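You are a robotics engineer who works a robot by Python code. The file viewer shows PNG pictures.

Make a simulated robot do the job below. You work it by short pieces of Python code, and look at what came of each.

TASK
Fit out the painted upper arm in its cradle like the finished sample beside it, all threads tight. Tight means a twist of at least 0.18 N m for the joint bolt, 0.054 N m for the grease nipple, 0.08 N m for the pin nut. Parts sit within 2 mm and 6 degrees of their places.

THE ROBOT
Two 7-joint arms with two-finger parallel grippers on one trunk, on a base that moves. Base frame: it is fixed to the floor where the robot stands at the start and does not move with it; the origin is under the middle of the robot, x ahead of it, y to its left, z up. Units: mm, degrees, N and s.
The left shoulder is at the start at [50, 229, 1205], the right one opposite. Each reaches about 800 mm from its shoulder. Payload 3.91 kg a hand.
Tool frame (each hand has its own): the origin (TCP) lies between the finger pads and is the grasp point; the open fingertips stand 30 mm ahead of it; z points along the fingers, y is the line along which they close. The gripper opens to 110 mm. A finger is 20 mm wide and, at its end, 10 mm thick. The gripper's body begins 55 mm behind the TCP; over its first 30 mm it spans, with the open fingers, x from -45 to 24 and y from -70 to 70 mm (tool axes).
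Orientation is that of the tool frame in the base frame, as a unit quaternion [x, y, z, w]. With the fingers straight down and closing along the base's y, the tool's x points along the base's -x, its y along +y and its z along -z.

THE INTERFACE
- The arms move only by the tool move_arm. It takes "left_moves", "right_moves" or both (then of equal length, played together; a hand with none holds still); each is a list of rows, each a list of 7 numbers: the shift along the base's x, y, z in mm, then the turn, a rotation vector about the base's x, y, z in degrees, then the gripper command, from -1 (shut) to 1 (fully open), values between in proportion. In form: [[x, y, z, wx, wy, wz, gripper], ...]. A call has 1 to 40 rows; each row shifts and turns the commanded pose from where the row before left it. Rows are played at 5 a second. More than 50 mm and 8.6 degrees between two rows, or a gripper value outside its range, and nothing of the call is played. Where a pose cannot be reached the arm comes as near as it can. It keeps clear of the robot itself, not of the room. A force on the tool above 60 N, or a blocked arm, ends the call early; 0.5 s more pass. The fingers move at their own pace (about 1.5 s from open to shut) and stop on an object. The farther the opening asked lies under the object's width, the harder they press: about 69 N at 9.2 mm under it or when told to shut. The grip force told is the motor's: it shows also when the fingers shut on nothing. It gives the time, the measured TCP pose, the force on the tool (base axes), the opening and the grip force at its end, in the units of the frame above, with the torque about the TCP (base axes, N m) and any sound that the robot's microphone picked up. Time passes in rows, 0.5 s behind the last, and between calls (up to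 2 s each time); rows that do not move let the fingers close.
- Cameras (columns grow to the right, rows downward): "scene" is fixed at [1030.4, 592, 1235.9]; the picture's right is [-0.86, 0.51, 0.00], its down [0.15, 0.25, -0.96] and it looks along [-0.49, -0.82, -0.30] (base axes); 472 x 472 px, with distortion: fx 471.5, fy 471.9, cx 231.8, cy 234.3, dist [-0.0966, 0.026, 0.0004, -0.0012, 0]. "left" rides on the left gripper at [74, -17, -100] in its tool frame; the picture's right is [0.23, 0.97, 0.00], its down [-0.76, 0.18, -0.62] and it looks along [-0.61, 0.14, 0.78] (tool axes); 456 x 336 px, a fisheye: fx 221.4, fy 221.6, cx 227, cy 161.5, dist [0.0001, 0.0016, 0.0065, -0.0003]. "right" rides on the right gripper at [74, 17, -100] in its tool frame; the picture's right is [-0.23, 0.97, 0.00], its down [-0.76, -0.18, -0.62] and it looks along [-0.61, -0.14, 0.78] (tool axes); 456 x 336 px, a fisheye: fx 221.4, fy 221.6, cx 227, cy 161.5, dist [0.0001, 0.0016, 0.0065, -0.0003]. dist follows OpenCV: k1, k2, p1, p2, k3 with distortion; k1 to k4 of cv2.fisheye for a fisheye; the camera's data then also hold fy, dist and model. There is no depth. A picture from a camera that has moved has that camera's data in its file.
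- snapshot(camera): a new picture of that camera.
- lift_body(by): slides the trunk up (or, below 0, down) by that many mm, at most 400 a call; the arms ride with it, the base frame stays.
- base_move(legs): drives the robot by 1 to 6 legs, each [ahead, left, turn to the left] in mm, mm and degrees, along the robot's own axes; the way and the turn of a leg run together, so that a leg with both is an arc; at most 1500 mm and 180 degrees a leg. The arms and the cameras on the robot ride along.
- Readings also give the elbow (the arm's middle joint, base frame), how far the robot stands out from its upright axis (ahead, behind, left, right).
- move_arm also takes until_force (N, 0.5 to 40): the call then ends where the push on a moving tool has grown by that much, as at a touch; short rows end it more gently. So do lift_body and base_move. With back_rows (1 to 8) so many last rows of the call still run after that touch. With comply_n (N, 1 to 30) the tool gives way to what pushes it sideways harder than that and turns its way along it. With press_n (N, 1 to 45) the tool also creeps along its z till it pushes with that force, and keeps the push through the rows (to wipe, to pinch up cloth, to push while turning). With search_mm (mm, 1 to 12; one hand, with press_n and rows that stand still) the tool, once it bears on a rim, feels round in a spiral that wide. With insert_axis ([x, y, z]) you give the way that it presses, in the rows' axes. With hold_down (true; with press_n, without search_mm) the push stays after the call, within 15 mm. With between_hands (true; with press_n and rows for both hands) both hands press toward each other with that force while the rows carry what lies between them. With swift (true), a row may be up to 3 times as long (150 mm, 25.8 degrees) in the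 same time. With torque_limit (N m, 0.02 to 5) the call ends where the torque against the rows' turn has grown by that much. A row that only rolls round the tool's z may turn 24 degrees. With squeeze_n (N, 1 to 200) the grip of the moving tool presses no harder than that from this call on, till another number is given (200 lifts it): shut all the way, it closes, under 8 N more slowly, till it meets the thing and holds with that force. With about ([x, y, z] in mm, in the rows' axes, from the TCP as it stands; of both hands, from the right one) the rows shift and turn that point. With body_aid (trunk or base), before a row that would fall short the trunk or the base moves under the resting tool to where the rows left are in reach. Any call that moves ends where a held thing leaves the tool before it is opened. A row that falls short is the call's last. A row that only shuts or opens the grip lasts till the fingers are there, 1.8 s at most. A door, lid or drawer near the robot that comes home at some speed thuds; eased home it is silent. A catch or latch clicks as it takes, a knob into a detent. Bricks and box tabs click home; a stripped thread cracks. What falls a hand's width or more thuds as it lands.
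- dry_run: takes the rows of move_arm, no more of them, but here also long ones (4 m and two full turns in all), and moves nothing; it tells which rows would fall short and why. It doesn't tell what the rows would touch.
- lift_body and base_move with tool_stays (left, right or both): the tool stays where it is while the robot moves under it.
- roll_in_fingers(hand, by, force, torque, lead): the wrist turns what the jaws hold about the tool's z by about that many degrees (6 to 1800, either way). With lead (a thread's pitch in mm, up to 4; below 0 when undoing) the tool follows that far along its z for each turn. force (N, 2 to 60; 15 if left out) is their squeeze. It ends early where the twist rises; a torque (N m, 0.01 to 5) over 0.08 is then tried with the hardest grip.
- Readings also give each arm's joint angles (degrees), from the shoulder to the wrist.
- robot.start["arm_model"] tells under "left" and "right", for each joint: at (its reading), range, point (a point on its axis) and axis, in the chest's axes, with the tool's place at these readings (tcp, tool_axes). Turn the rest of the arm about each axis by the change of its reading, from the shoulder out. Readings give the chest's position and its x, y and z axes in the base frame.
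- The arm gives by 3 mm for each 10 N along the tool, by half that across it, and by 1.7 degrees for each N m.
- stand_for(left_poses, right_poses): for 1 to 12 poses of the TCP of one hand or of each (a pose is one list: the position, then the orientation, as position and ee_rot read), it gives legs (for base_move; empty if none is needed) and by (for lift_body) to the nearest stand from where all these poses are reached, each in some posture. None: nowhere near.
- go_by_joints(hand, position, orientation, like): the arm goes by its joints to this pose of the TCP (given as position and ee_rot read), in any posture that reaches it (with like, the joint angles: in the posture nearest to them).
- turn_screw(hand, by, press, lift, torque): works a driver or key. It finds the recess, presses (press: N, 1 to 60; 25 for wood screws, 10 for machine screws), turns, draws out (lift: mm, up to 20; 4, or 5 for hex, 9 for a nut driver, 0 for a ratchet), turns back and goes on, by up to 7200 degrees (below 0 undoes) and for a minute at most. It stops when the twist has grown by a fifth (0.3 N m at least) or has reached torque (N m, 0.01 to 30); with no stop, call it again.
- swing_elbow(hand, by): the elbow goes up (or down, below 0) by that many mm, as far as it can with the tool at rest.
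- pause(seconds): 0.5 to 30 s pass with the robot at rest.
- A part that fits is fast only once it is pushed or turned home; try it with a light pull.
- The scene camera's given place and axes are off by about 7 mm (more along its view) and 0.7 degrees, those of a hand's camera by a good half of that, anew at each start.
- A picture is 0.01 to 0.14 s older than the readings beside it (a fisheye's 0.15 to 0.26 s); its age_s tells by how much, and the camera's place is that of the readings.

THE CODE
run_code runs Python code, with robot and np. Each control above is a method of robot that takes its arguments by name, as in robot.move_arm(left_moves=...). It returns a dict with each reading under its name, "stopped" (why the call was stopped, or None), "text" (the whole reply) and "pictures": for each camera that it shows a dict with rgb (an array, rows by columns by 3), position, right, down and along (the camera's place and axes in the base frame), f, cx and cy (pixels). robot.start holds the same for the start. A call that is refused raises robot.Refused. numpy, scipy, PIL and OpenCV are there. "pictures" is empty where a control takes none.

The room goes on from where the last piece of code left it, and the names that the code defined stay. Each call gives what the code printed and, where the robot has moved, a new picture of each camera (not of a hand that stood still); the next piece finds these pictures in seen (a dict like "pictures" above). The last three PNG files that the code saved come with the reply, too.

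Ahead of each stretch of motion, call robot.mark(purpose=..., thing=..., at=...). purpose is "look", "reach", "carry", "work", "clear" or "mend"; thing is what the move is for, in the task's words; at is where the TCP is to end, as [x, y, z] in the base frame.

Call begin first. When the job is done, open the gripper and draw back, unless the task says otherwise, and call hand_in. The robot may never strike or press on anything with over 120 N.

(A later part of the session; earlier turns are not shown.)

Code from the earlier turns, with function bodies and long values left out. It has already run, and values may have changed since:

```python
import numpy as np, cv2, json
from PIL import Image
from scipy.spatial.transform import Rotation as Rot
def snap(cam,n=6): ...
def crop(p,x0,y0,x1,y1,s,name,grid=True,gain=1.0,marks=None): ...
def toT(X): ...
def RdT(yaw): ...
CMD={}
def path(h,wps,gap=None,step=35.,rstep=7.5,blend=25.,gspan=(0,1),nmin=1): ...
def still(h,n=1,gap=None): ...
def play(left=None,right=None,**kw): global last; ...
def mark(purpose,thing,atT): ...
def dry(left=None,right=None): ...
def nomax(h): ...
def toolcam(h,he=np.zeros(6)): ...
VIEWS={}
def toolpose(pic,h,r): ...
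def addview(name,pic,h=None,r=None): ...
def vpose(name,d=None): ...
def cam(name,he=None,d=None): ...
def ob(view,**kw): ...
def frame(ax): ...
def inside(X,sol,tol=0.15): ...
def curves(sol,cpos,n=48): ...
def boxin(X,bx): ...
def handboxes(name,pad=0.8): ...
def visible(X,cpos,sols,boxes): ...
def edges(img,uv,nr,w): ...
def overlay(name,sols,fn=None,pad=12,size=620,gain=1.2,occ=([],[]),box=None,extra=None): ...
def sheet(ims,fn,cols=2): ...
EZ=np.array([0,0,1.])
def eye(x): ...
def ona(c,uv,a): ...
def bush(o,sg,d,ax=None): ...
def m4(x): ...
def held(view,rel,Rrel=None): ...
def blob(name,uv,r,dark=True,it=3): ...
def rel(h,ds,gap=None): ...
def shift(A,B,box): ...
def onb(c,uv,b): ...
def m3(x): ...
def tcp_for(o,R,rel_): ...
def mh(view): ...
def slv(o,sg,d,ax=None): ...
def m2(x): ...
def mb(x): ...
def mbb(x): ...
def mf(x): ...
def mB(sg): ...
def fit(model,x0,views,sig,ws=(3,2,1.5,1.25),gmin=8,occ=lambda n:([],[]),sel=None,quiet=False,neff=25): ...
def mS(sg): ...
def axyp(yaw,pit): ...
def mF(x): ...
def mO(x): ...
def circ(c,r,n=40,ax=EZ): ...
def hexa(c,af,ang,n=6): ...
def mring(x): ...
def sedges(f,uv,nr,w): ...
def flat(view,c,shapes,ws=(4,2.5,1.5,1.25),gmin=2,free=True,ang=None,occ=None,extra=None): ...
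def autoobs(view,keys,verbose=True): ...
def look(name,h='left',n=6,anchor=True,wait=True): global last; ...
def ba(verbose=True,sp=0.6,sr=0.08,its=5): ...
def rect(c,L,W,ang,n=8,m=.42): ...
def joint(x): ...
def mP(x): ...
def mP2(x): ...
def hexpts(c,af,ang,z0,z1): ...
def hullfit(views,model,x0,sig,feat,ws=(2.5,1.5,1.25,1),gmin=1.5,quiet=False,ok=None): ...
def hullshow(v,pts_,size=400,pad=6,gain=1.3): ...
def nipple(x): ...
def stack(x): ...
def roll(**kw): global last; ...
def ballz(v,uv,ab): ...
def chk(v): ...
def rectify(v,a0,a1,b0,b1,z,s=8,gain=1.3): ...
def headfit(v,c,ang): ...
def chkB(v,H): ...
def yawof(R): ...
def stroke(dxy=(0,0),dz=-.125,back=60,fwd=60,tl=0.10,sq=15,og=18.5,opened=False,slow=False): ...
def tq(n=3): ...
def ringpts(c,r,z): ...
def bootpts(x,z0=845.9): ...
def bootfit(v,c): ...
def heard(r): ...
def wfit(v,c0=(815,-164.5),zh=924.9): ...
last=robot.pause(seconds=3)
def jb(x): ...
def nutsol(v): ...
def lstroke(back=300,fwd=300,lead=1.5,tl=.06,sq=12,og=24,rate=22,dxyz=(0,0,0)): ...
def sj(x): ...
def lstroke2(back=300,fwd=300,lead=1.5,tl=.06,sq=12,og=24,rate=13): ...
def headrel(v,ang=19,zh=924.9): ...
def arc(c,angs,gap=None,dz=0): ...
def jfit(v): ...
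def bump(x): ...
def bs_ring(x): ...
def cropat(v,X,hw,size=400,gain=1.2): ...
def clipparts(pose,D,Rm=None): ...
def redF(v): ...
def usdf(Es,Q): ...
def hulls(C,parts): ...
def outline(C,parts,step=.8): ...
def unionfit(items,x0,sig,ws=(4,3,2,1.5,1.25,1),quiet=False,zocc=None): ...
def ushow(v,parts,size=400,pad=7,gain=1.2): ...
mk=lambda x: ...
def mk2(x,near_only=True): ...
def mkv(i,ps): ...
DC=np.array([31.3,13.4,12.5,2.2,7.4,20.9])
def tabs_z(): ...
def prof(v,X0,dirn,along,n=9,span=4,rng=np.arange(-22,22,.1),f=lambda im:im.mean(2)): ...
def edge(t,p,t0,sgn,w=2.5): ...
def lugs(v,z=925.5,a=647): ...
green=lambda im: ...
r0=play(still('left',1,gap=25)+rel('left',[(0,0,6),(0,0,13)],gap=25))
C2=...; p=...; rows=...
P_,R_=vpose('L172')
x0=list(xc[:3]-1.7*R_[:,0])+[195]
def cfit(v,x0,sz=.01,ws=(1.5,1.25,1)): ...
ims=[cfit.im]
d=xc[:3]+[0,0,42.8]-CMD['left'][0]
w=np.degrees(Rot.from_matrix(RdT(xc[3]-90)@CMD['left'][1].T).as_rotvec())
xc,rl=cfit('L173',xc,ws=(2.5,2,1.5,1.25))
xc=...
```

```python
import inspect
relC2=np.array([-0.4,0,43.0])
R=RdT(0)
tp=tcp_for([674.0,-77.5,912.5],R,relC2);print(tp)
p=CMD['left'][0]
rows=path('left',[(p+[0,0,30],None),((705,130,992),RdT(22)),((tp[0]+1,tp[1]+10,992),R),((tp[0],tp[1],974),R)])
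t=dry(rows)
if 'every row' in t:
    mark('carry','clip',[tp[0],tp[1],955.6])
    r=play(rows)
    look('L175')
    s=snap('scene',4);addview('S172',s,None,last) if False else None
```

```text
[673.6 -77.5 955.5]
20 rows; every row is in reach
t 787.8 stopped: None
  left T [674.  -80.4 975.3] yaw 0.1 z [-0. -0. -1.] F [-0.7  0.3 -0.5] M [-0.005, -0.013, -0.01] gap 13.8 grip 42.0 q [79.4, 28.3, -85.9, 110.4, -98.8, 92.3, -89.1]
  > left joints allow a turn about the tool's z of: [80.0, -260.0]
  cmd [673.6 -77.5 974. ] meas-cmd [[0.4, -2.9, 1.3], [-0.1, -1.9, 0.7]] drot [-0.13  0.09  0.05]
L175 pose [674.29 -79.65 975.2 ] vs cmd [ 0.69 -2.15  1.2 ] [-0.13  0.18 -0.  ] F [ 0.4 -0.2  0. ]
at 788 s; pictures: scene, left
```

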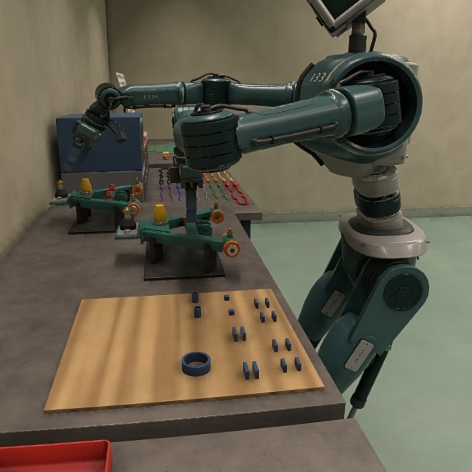

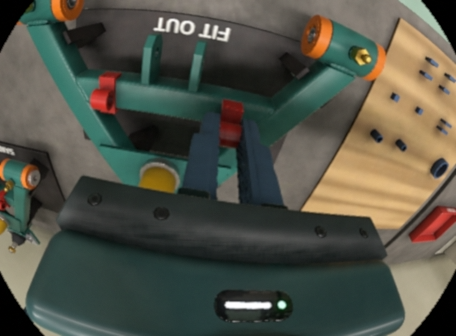

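```python
print(lugs('L175'))
print('held',held('L175',relC2).round(2))
x,rl=cfit('L175',list(held('L175',relC2))+[90.]);print(x); i1=cfit.im
x1,rl1=cfit('L175',[674,-177.3,912.5,90.]);print('clip1',x1); i2=cfit.im
crop(s,165,175,225,238,8,'a.png')
Image.fromarray(np.hstack([i1,i2])).save('b.png')
p=VIEWS['L175']['pic'];crop(p,70,20,290,170,4,'c.png')
```

```text
(array([-20.35, -14.27,  15.63,  21.75]), np.float64(-127.51))
held [674.55 -79.75 932.2 ]
fit [674.15 -79.13 932.2   91.61] sd [0.1  0.35 0.01 1.36] n [55] med 0.16
rel [ 0.01  0.62 43.  ] heading vs closing axis 1.6
[674.15 -79.13 932.2   91.61]
fit [ 673.76 -178.2   912.5    89.52] sd [0.11 0.11 0.01 0.86] n [117] med 0.27
rel [  0.33 -98.4   62.93] heading vs closing axis -0.5
clip1 [ 673.76 -178.2   912.5    89.52]
at 788 s; pictures: a.png, b.png, c.png
```

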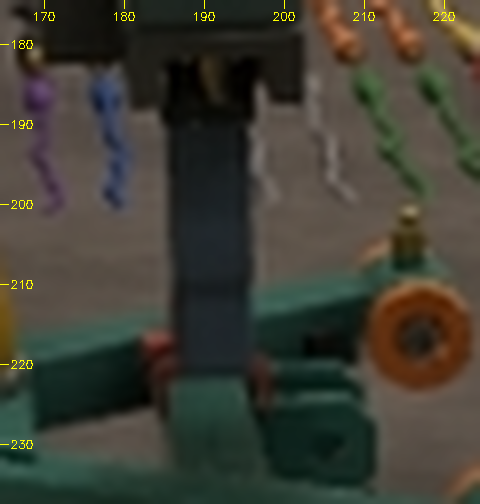

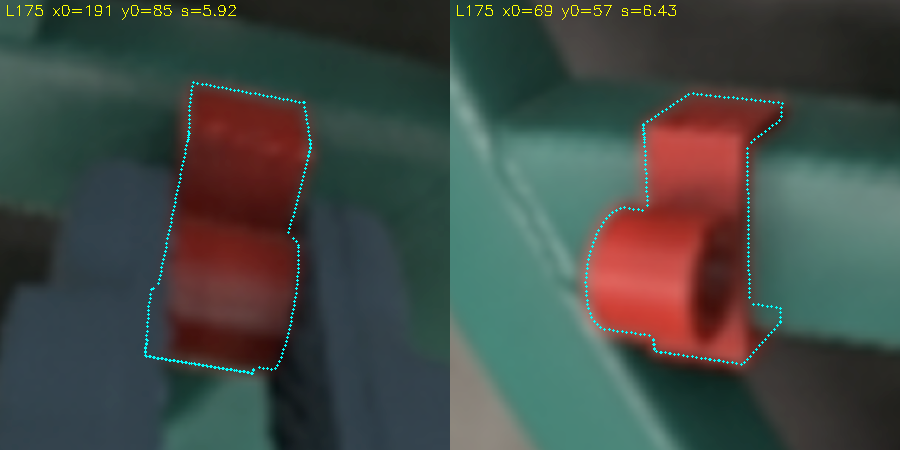

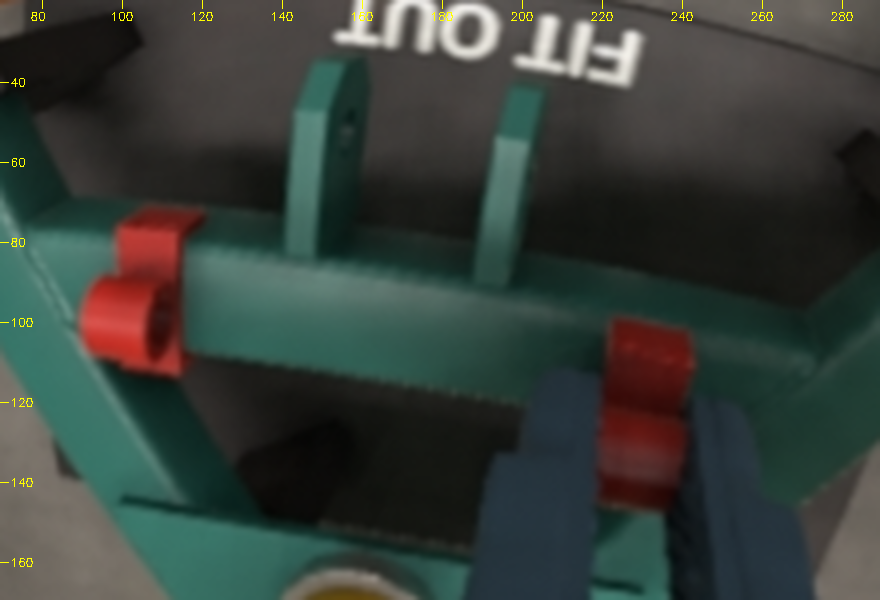

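```python
r=play(rel('left',[(-0.5,2.1,-2.2)]))
look('L176')
print(lugs('L176'))
print('held',held('L176',relC2).round(2))
x,rl=cfit('L176',list(held('L176',relC2))+[90.]); i1=cfit.im
x1,rl1=cfit('L176',[674,-177.3,912.5,90.]); i2=cfit.im
s=snap('scene',4)
crop(s,165,175,225,238,8,'a.png')
Image.fromarray(np.hstack([i1,i2])).save('b.png')
```

```text
t 788.8 stopped: None
  left T [673.  -77.  971.5] yaw 0.1 z [-0. -0. -1.] F [ 0.5 -0.7 -0.6] M [-0.007, -0.035, 0.03] gap 13.8 grip 42.4 q [79.1, 28.8, -86.0, 110.9, -99.2, 92.0, -89.1]
  > left joints allow a turn about the tool's z of: [80.0, -260.0]
  cmd [673.79 -77.55 973.  ] meas-cmd [[-0.8, 0.5, -1.5], [-1.0, 0.4, -0.4]] drot [-0.25  0.07  0.05]
L176 pose [673.38 -76.68 972.01] vs cmd [-0.4   0.88 -1.  ] [-0.14  0.21  0.01] F [ 0.3  0.2 -0.3]
(array([-19.73, -13.59,  16.27,  22.17]), np.float64(-126.92))
held [673.62 -76.78 929.01]
fit [673.02 -76.65 929.01  89.91] sd [0.11 0.33 0.01 1.29] n [60] med 0.13
rel [ 0.2   0.13 43.  ] heading vs closing axis -0.1
fit [ 673.55 -177.5   912.5    91.19] sd [0.11 0.1  0.01 0.71] n [127] med 0.19
rel [  -0.37 -100.69   59.75] heading vs closing axis 1.2
at 789 s; pictures: scene, left, a.png, b.png
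```

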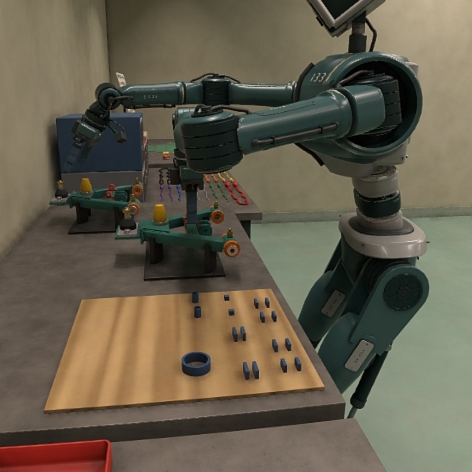

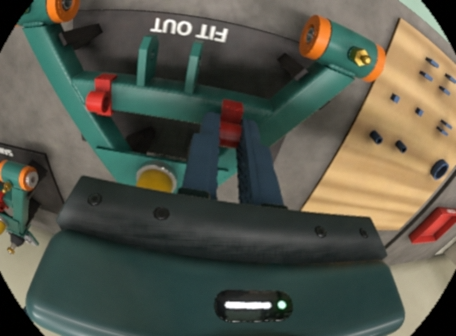

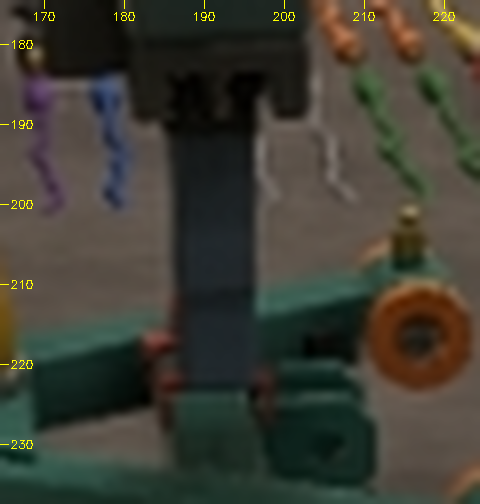

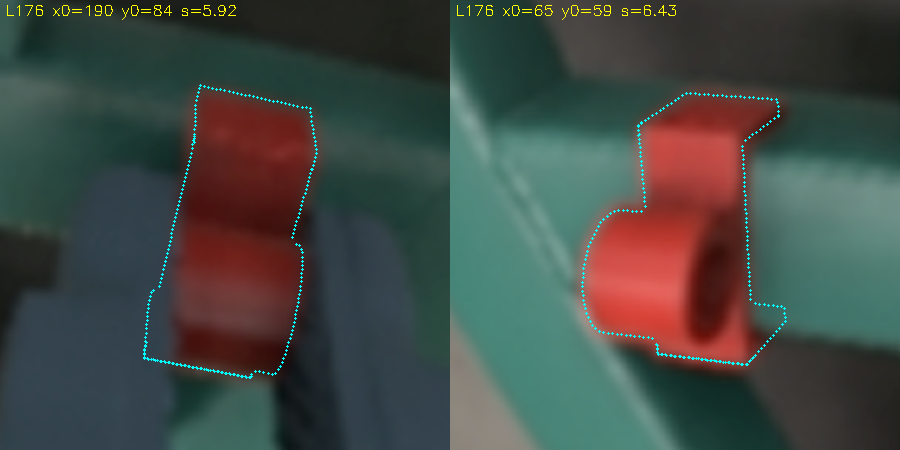

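```python
mark('work','clip',[673.7,-76.8,955.6])
r=play(rel('left',[(0.3,-0.1,-2)]+[(0,0,-2.5)]*7),until_force=4)
print(heard(r)); print(r['text'][:600])
look('L177')
print(lugs('L177'))
print('held',held('L177',relC2).round(2))
s=snap('scene',4)
crop(s,165,175,225,238,8,'a.png')
p=VIEWS['L177']['pic'];crop(p,50,10,290,170,4,'c.png')
```

```text
t 791.6 stopped: stopped in row 8 (left hand): the force on the tool changed by as much as was asked; the commanded pose now lies on the row's line, as far along as the tool got
  left T [673.1 -78.1 954.9] yaw 0.1 z [ 0.   -0.01 -1.  ] F [ 0.1 -1.8 -0.9] M [-0.04, -0.114, -0.01] gap 13.8 grip 41.7 q [77.5, 28.8, -87.4, 110.5, -101.4, 90.4, -89.3]
  > left joints allow a turn about the tool's z of: [80.0, -270.0]
  > heard: snap
  > stopped in row 8 (left hand): the force on the tool changed by as much as was asked; the commanded pose now lies on the row's line, as far along as the tool got
  cmd [673.68 -76.78 952.51] meas-cmd [[-0.6, -1.3, 2.4], [-1.2, -0.4, 2.7]] drot [-0.18 -0.39  0.04]
  re-anchored [672.81 -77.63 955.05]
['heard: snap']
time_s: 791.6
left_position: [593.7, -326.6, 954.9]
left_ee_rot: [0.192, 0.981, -0.003, 0.001]
left_wrist_force: [-0.6, -1.7, -0.9]
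left_ft_torque: [-0.08, -0.09, -0.01]
left_finger_gap: 13.8
left_finger_force: 41.7
left_joint angles: [77.5, 28.8, -87.4, 110.5, -101.4, 90.4, -89.3]
left_elbow: [694.2, -40.1, 1145.9]
right_position: [745.6, -726.8, 1046.9]
right_ee_rot: [0.251, 0.933, -0.067, 0.249]
right_wrist_force: [0.4, -0.1, 0.9]
right_ft_torque: [0.01, 0.01, -0.01]
right_finger_gap: 110.1
right_finger_force: 0.0
right_joint angles: [92.4, 17.9, -95.4, 42.8, -98.2, 61.3, -153.1]
right_elbo
L177 pose [673.14 -77.47 954.38] vs cmd [ 0.34  0.15 -0.67] [-0.09 -0.21  0.01] F [-0.9 -3.4 -2.4]
(array([-19.98, -13.85,  15.78,  21.7 ]), np.float64(-127.29))
held [673.54 -77.64 911.38]
at 792 s; pictures: scene, left, a.png, c.png
```

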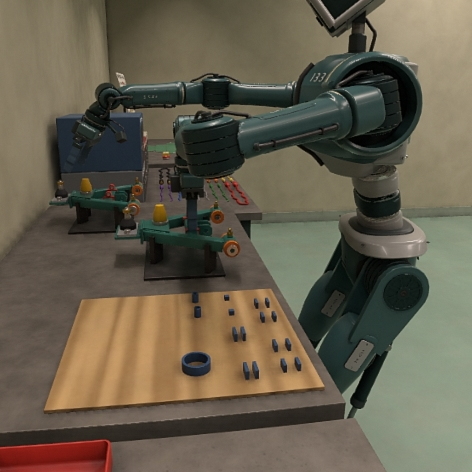

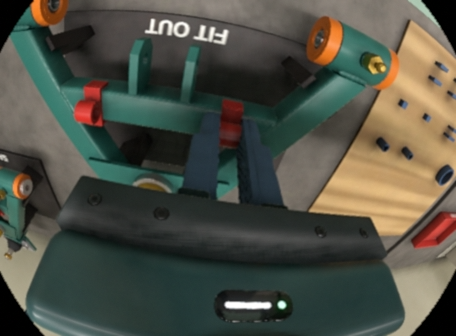

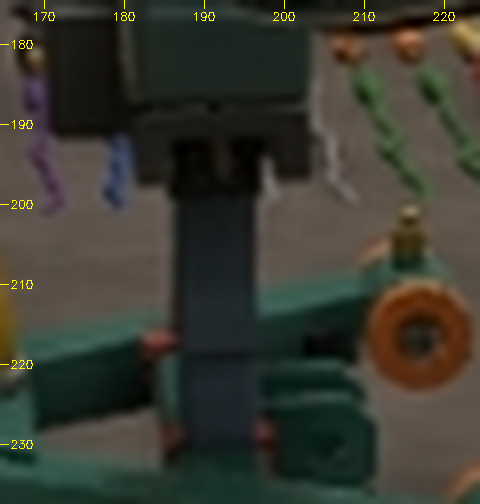

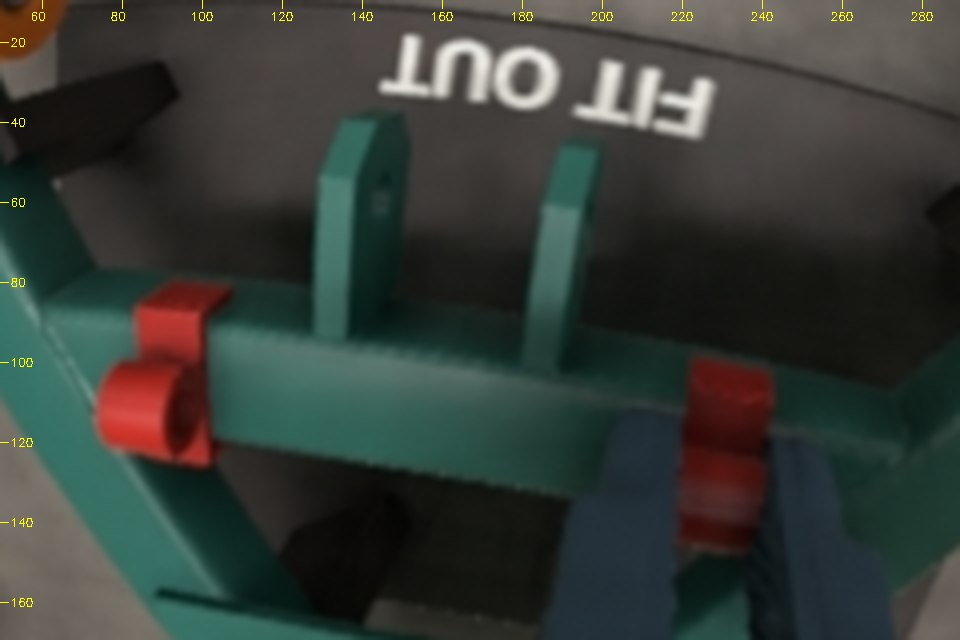

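```python
r=play(rel('left',[(0,0,1.0)])+still('left',2))
print(heard(r))
look('L178',anchor=False,wait=False)
x,rl=cfit('L178',[673.6,-77.5,912.5,90.]); i1=cfit.im
Image.fromarray(i1).save('b.png')
```

```text
t 792.7 stopped: None
  left T [673.2 -78.  954.9] yaw 0.1 z [ 0.   -0.01 -1.  ] F [-0.6 -4.  -4.7] M [-0.073, -0.138, -0.02] gap 13.8 grip 41.7 q [77.5, 28.9, -87.4, 110.6, -101.4, 90.4, -89.4]
  > left joints allow a turn about the tool's z of: [80.0, -270.0]
  cmd [673.14 -77.47 955.38] meas-cmd [[0.0, -0.6, -0.5], [-0.7, 0.7, -0.3]] drot [-0.2  -0.28  0.04]
[]
L178 pose [673.07 -77.41 954.38] vs cmd [-0.07  0.07 -0.99] [-0.1  -0.21 -0.02] F [-0.6 -4.  -4.7]
fit [672.79 -77.28 912.5   89.25] sd [0.12 0.4  0.01 1.62] n [52] med 0.11
rel [ 0.27  0.3  41.88] heading vs closing axis -0.7
at 793 s; pictures: scene, b.png
```

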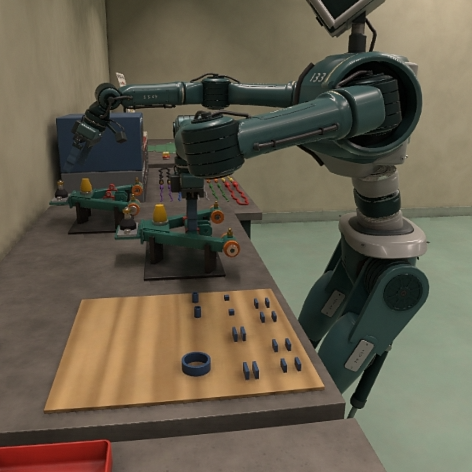

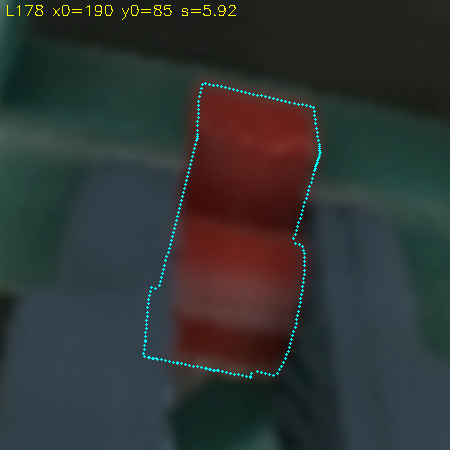

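```python
mark('clear','clip',[673.1,-77.4,1010])
r=play(still('left',1,gap=25))
print(heard(r))
p=CMD['left'][0]
r=play(path('left',[((p[0],p[1],1010),None)],gap=50,gspan=(0.4,1)))
print(heard(r))
look('L179')
print(lugs('L179'))
x1,rl1=cfit('L179',[673.6,-177.5,912.5,90.]); i2=cfit.im
x,rl=cfit('L179',[673.6,-77.5,912.5,90.]); i1=cfit.im
Image.fromarray(np.hstack([i2,i1])).save('b.png')
p=VIEWS['L179']['pic'];crop(p,40,0,400,200,3,'c.png')
s=snap('scene',6)
crop(s,40,165,250,270,5,'a.png')
```

```text
t 793.7 stopped: None
  left T [673.1 -77.9 954.9] yaw 0.1 z [ 0.   -0.01 -1.  ] F [-0.2 -0.2  0. ] M [-0.004, 0.009, -0.04] gap 24.6 grip 0.0 q [77.5, 28.8, -87.4, 110.5, -101.5, 90.4, -89.3]
  > left joints allow a turn about the tool's z of: [80.0, -270.0]
  cmd [673.14 -77.47 955.38] meas-cmd [[0.0, -0.5, -0.5], [-0.3, 0.4, -0.1]] drot [-0.18 -0.39  0.04]
[]
t 794.8 stopped: None
  left T [ 673.   -77.2 1011.6] yaw 0.1 z [ 0.   -0.01 -1.  ] F [ 0.3 -0.7 -0.5] M [0.004, -0.009, 0.0] gap 50.5 grip 0.0 q [82.8, 28.8, -82.7, 111.9, -94.5, 95.5, -88.4]
  > left joints allow a turn about the tool's z of: [80.0, -260.0]
  cmd [ 673.14  -77.47 1010.  ] meas-cmd [[-0.2, 0.2, 1.6], [-1.2, 0.4, 2.5]] drot [-0.29 -0.41  0.05]
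[]
L179 pose [ 673.38  -76.97 1011.73] vs cmd [0.24 0.51 1.73] [-0.17 -0.32 -0.1 ] F [-0.2  0.6  0.4]
(array([-20.18, -14.07,  15.74,  21.8 ]), np.float64(-127.38))
fit [ 673.84 -178.15  912.5    88.33] sd [0.17 0.13 0.01 1.05] n [95] med 0.23
rel [  -0.43 -100.65   99.77] heading vs closing axis -1.6
fit [674.   -77.37 912.5   88.39] sd [0.13 0.13 0.01 0.53] n [88] med 0.19
rel [-0.42  0.13 99.23] heading vs closing axis -1.5
at 795 s; pictures: scene, left, b.png, c.png, a.png
```

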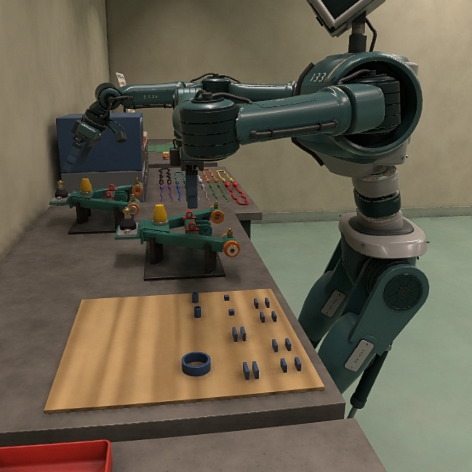

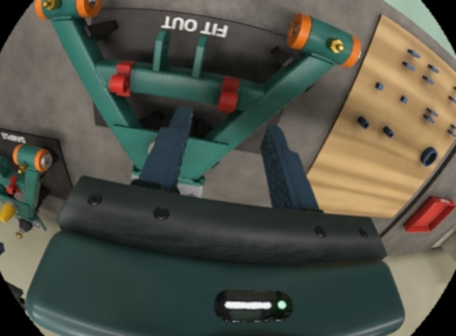

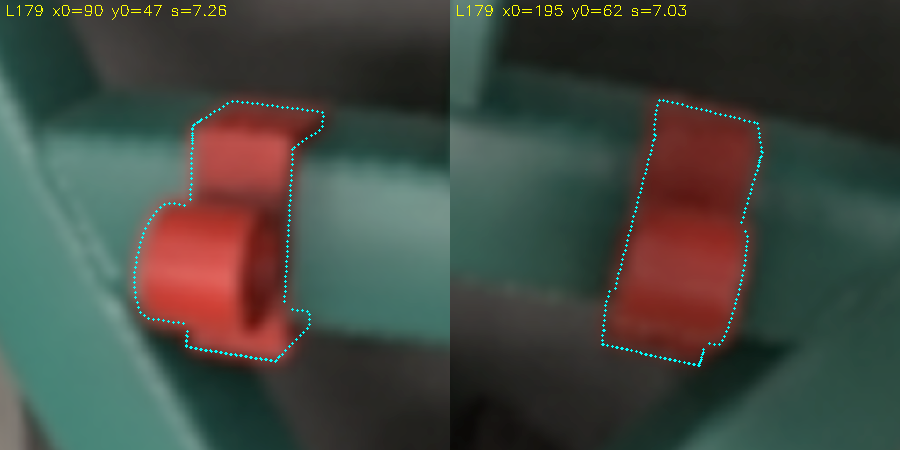

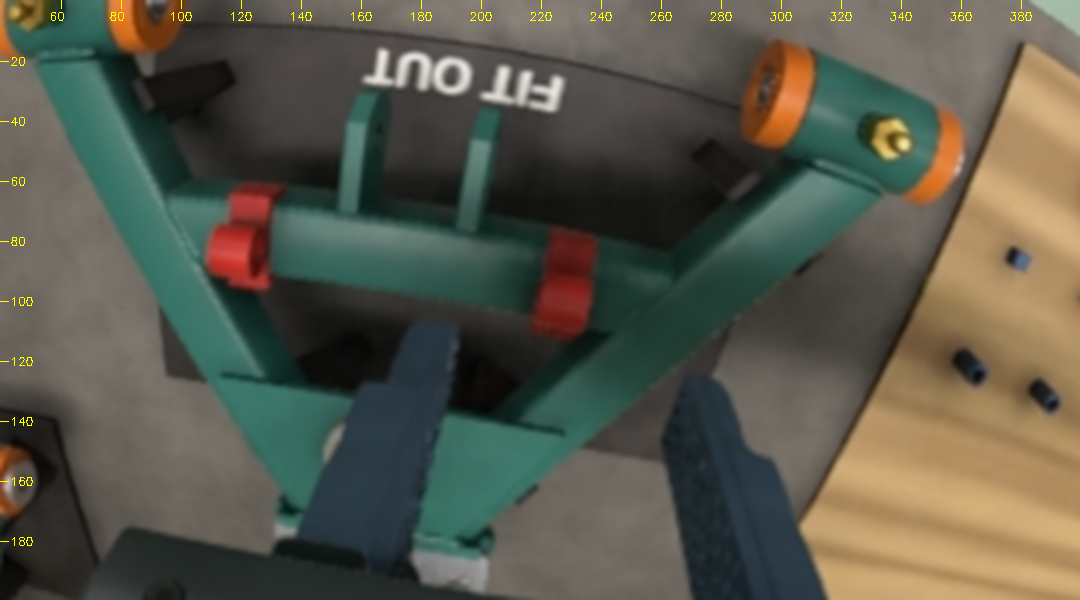

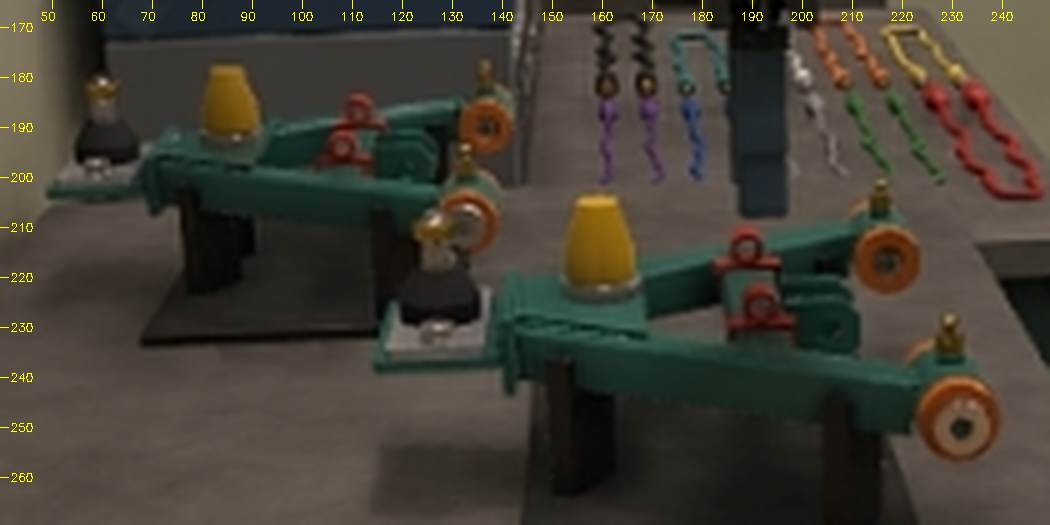

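```python
pr=snap('right',8);addview('R136',pr,'right',last)
im=pr['rgb'];Image.fromarray(cv2.resize(im,None,fx=2.5,fy=2.5,interpolation=cv2.INTER_LANCZOS4)).save('a.png')
s=snap('scene',8)
crop(s,30,280,340,420,3.5,'b.png',grid=False)
crop(s,105,195,250,265,8,'c.png',grid=False,gain=1.3)
```

```text
at 795 s; pictures: a.png, b.png, c.png
```

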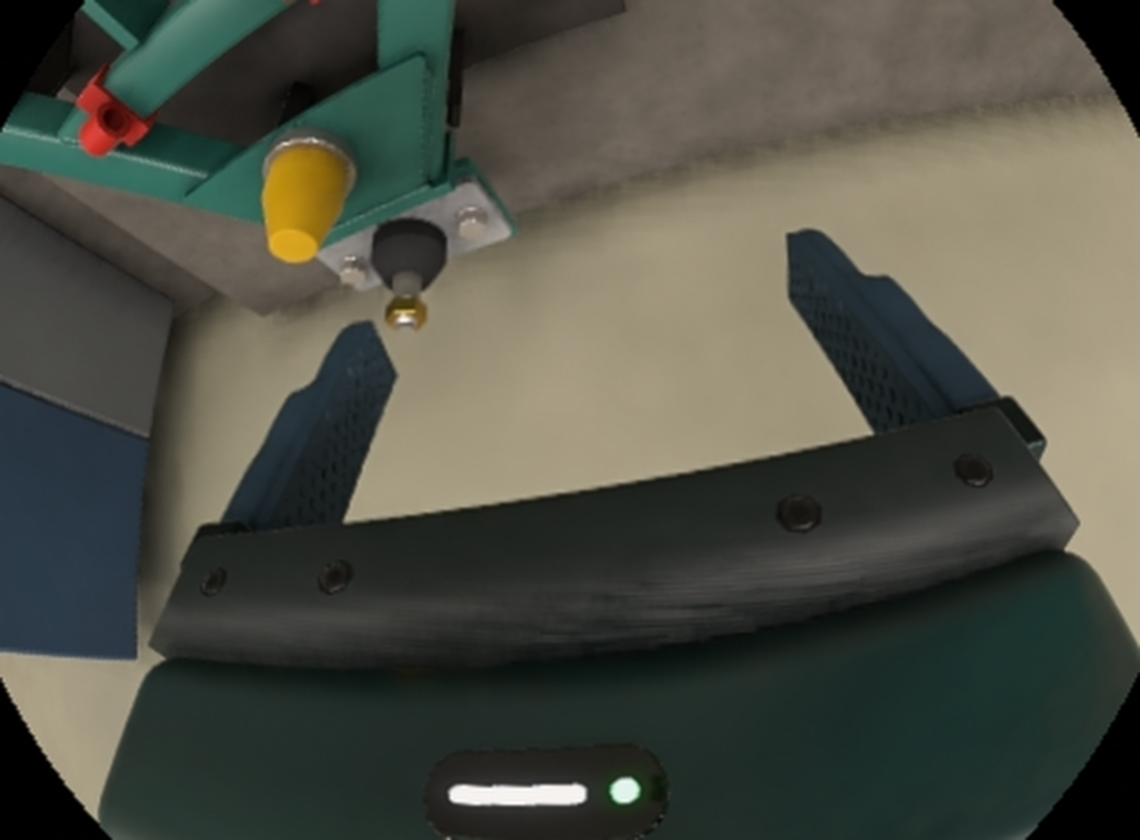

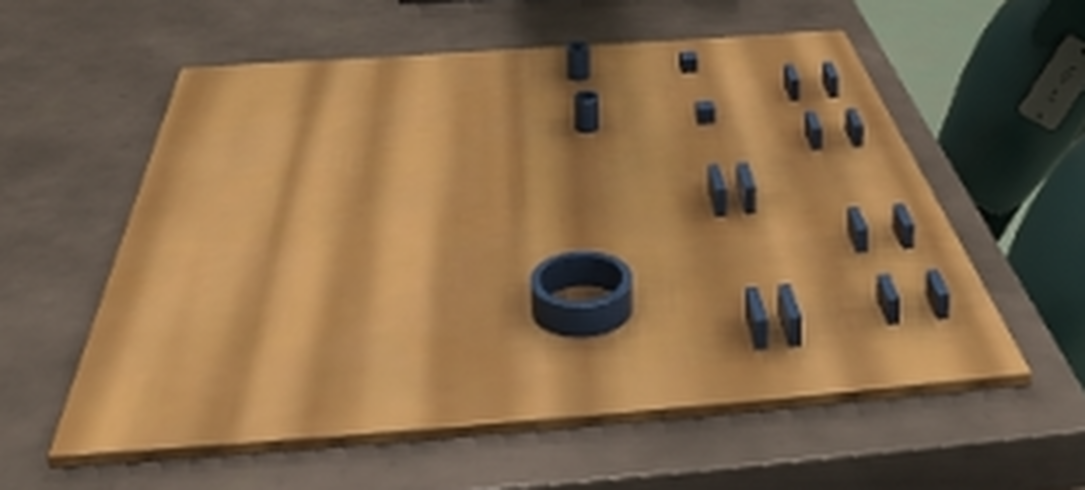

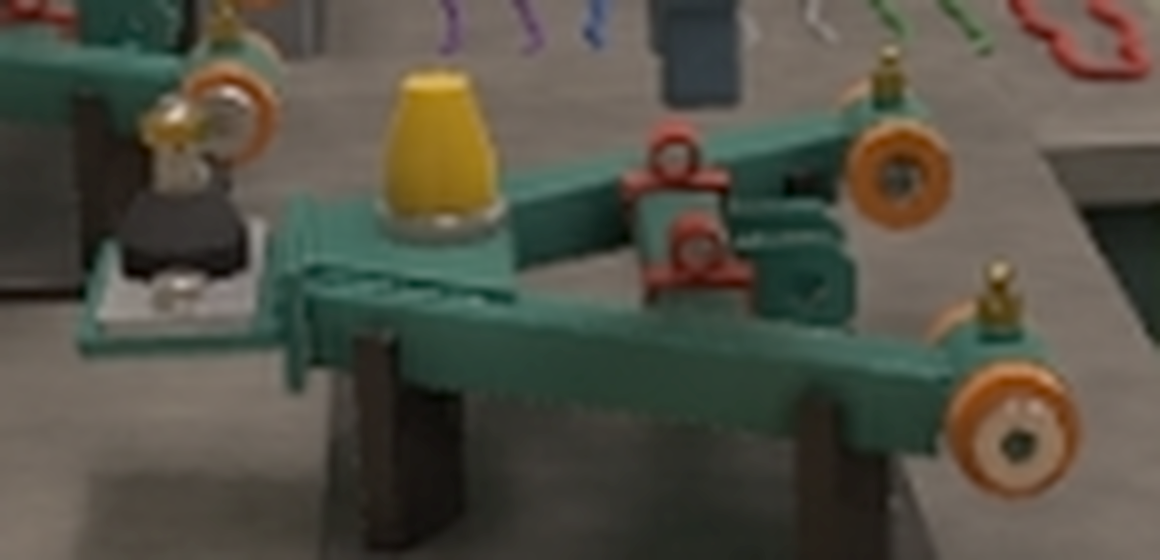

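```python
ks=list(VIEWS.keys())
for k in ks[-60:]:
    v=VIEWS[k]
    if v['h']: print(k,v['p'].round(0),round(yawof(v['R'])),v.get('gap'))
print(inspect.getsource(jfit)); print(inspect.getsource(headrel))
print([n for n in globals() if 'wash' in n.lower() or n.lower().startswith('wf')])
```

```text
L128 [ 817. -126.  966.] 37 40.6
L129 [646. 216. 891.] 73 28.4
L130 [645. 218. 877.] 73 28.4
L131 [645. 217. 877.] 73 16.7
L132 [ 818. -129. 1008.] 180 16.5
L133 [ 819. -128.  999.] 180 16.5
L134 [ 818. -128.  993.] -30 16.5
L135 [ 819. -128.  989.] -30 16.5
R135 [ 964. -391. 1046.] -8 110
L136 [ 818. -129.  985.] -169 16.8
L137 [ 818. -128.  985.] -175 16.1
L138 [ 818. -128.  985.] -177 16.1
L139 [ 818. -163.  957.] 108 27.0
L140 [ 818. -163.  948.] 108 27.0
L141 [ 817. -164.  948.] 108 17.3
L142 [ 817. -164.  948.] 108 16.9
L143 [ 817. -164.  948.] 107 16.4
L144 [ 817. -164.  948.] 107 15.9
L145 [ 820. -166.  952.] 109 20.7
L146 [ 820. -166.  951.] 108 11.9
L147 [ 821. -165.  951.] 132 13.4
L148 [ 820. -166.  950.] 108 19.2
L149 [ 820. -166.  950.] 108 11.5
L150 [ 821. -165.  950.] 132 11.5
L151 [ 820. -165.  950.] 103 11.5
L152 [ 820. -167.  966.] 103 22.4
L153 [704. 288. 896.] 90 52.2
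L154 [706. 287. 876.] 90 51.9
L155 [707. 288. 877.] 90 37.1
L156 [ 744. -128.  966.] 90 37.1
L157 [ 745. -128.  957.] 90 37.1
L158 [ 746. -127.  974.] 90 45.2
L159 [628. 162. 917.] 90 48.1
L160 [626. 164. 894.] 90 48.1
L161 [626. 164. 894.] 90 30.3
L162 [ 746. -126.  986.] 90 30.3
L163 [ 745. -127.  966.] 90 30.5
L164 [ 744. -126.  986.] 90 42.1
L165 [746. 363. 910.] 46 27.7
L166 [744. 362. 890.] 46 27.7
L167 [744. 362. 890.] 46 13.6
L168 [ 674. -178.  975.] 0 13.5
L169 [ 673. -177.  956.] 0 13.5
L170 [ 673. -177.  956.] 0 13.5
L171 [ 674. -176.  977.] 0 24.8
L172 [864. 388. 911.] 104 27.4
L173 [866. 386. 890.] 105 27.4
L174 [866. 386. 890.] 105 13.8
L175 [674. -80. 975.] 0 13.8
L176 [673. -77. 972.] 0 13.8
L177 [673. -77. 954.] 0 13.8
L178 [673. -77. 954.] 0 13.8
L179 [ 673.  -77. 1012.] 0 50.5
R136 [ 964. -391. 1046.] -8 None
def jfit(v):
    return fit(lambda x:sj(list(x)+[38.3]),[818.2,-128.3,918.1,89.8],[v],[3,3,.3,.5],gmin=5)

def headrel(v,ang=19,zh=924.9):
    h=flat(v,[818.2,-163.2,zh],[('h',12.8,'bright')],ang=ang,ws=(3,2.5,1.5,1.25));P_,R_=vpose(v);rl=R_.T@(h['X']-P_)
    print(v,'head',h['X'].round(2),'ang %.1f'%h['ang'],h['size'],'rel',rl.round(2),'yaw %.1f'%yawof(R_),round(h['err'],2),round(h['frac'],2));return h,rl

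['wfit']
at 795 s; pictures: none, as the robot has not moved
```

```python
ims=[]
for v in ['L152','L158','L164','L179']:
    for b in (-163.2,-93.2):
        try:
            X=[818.2,b,920]
            im=cropat(v,X,22,size=300)
        except Exception as e:
            print(v,b,e); im=np.zeros((300,300,3),np.uint8)
        ims.append(im)
print([i.shape for i in ims])
ims=[cv2.resize(i,(300,300)) for i in ims]
sheet(ims,'a.png',cols=4)
```

```text
[(300, 300, 3), (300, 300, 3), (300, 300, 3), (300, 300, 3), (300, 300, 3), (300, 300, 3), (300, 300, 3), (300, 300, 3)]
at 795 s; pictures: a.png
```

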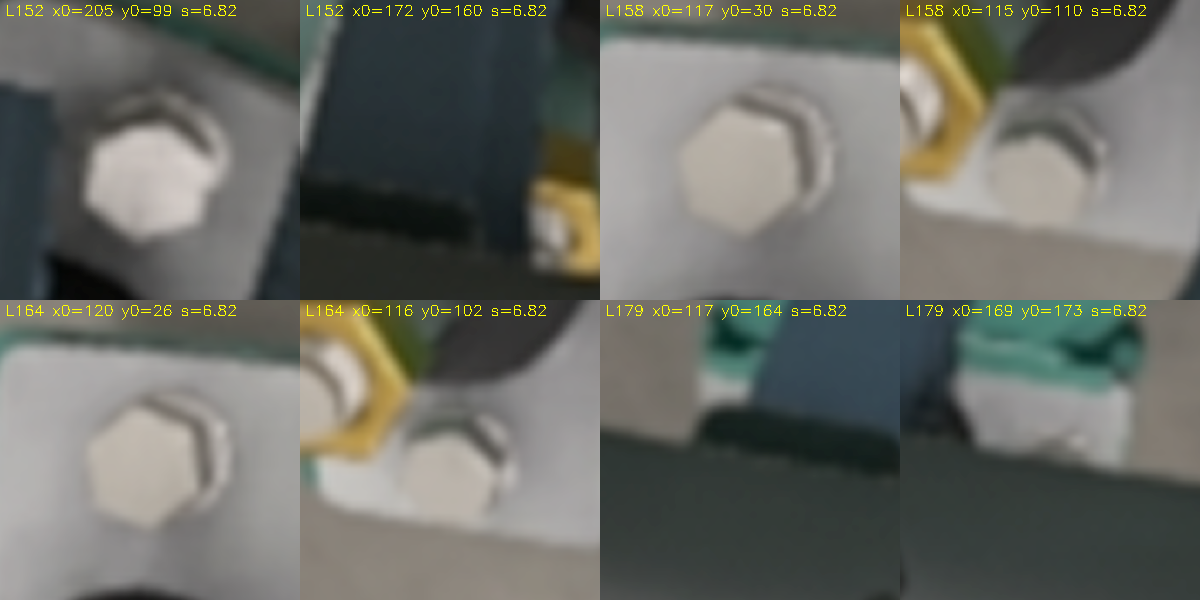

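```python
def wfit2(v,b0,ang):
    zh=924.9
    best=None
    for a0 in ang:
        h=flat(v,[818.2,b0,zh],[('h',12.8,'bright')],ang=a0,ws=(3,2.5,1.5,1.25))
        if h and (best is None or h['err']<best['err']): best=h
    h=best;hc=h['X']
    occ=[(np.array([hc[0],hc[1],0]),EZ,[(919.8,7.9),(925,7.9)],[])]
    s=flat(v,[hc[0],hc[1],919.7],[('c',7.9,'bright')],ws=(3,2,1.5,1.25),occ=occ,free=False)
    print(v,'head',hc.round(2),round(h['ang'],1),h['size'],round(h['err'],2),'washer',s['X'].round(2),round(s['err'],2),s['frac'],'offset',(s['X']-hc)[:2].round(2))
    return overlay(v,s['mod']+h['mod']+[circ((hc[0],hc[1],919.7),7.9)][:0],size=300,pad=6,gain=1.1), overlay(v,[circ((hc[0],hc[1],919.7),7.9)],size=300,pad=6,gain=1.1)
ims=[]
for v in ['L158','L164']:
    for b in (-163.2,-93.2):
        try: ims+=list(wfit2(v,b,[0,15,30,45]))
        except Exception as e: print(v,b,e)
ims=[cv2.resize(i,(300,300)) for i in ims]
sheet(ims,'a.png',cols=4)
```

```text
L158 head [ 818.66 -162.86  924.9 ] 15.8 [np.float64(12.38)] 0.13 washer [ 817.88 -163.02  919.7 ] 0.14 0.45 offset [-0.78 -0.15]
L158 -93.2 'NoneType' object is not subscriptable
L164 head [ 818.07 -162.5   924.9 ] 14.0 [np.float64(12.34)] 0.1 washer [ 817.31 -162.7   919.7 ] 0.05 0.4 offset [-0.76 -0.2 ]
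L164 head [817.76 -92.28 924.9 ] 33.7 [np.float64(13.19)] 0.14 washer [817.83 -93.14 919.7 ] 0.06 0.225 offset [ 0.07 -0.86]
at 795 s; pictures: a.png
```

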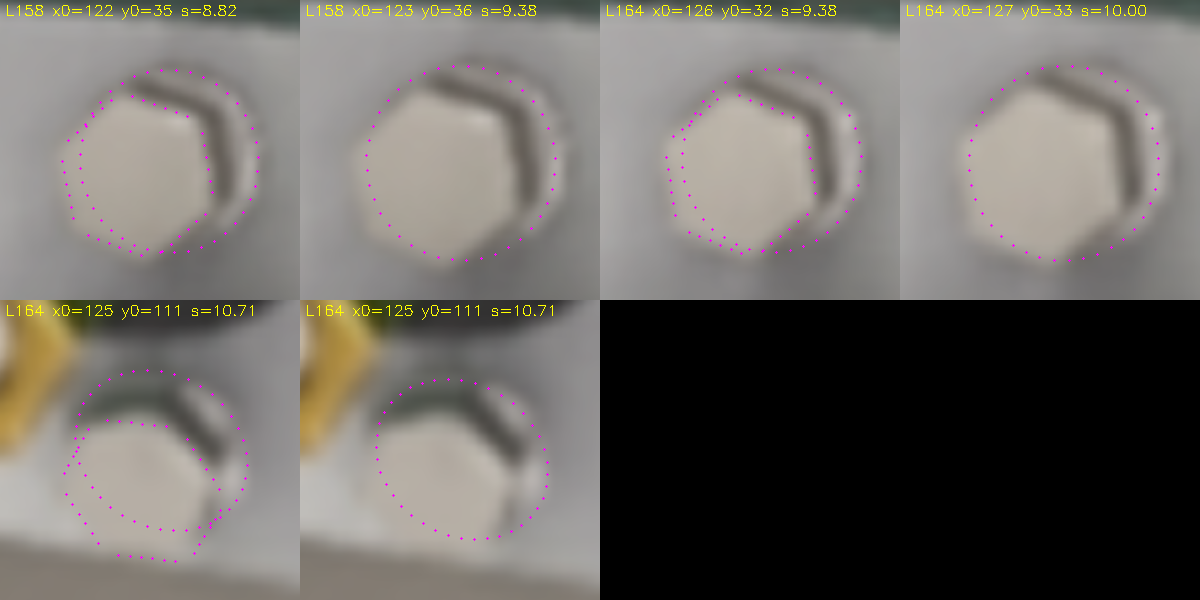

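```python
print([k for k in last if 'chest' in k or 'base' in k]); 
for k in last:
    if 'chest' in k or 'base' in k or 'elbow' in k: print(k,last[k])
print('elbows T',toT(last['left_elbow']),toT(last['right_elbow']))
pl=CMD['left'][0];pr_=CMD['right'][0]
L=path('left',[((pl[0]-10,pl[1]+5,1060),None),((590,-20,1110),None)],gap=110)
Rr=path('right',[((pr_[0]-60,pr_[1],1090),None),((680,-400,1120),None)],gap=110)
print(len(L),len(Rr))
L=path('left',[((pl[0]-10,pl[1]+5,1060),None),((590,-20,1110),None)],gap=110,nmin=len(Rr))
t=dry(L,Rr)
```

```text
['chest position', 'chest axes']
left_elbow [697.8, -42.9, 1174.5]
right_elbow [363.4, -622.4, 1216.5]
chest position [227.0, -179.1, 1206.2]
chest axes [[0.853, -0.522, 0.0], [0.522, 0.853, 0.0], [0.0, 0.0, 1.0]]
elbows T [ 662.28  223.94 1174.5 ] [ 571.63 -438.95 1216.5 ]
6 10
10 rows; every row is in reach
at 795 s; pictures: scene
```

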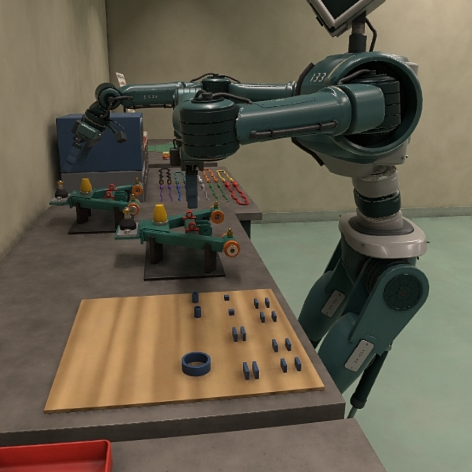

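```python
Rr=path('right',[((pr_[0]-60,pr_[1],1090),None),((720,-400,1120),None)],gap=110)
L=path('left',[((pl[0]-5,pl[1]+5,1060),None),((625,20,1110),None)],gap=110,nmin=len(Rr))
t=dry(L,Rr)
if 'every row' in t:
    mark('clear','upper arm',[625,20,1110])
    r=play(L,Rr);print(heard(r))
    look('L180')
    s=snap('scene',8)
    crop(s,40,165,250,270,5,'a.png',grid=False,gain=1.2)
    p=VIEWS['L180']['pic'];crop(p,0,30,300,220,4,'b.png',grid=False)
    pr=snap('right',6);crop(pr,100,0,456,220,3,'c.png',grid=False)
```

```text
9 rows; every row is in reach
t 797.5 stopped: None
  left T [ 625.4   21.4 1110.4] yaw -0.1 z [ 0.  0. -1.] F [ 0.4 -0.6  0.2] M [-0.009, -0.004, -0.03] gap 110.1 grip 0.0 q [95.2, 47.2, -74.7, 128.7, -75.1, 102.6, -87.2]
  right T [ 720.5 -402.8 1118.5] yaw -7.8 z [ 0.49 -0.07 -0.87] F [0.3 0.1 0.5] M [0.008, -0.019, 0.04] gap 110.1 grip 0.1 q [107.0, 60.2, -94.7, 117.2, -103.1, 78.3, -122.6]
  > left joints allow a turn about the tool's z of: [80.0, -260.0]
  > right joints allow a turn about the tool's z of: [300.0, -50.0]
  cmd [ 625.   20. 1110.] meas-cmd [[0.4, 1.4, 0.4], [-0.5, 1.6, 0.2]] drot [ 0.32 -0.    0.03]
  cmd [ 720. -400. 1120.] meas-cmd [[0.5, -2.8, -1.5], [0.5, -1.3, -0.3]] drot [-0.  -0.   0.2]
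[]
L180 pose [ 624.78   21.83 1110.46] vs cmd [-0.22  1.83  0.46] [0.47 0.11 0.03] F [1.  0.3 0.3]
at 798 s; pictures: scene, right, left, a.png, b.png, c.png
```

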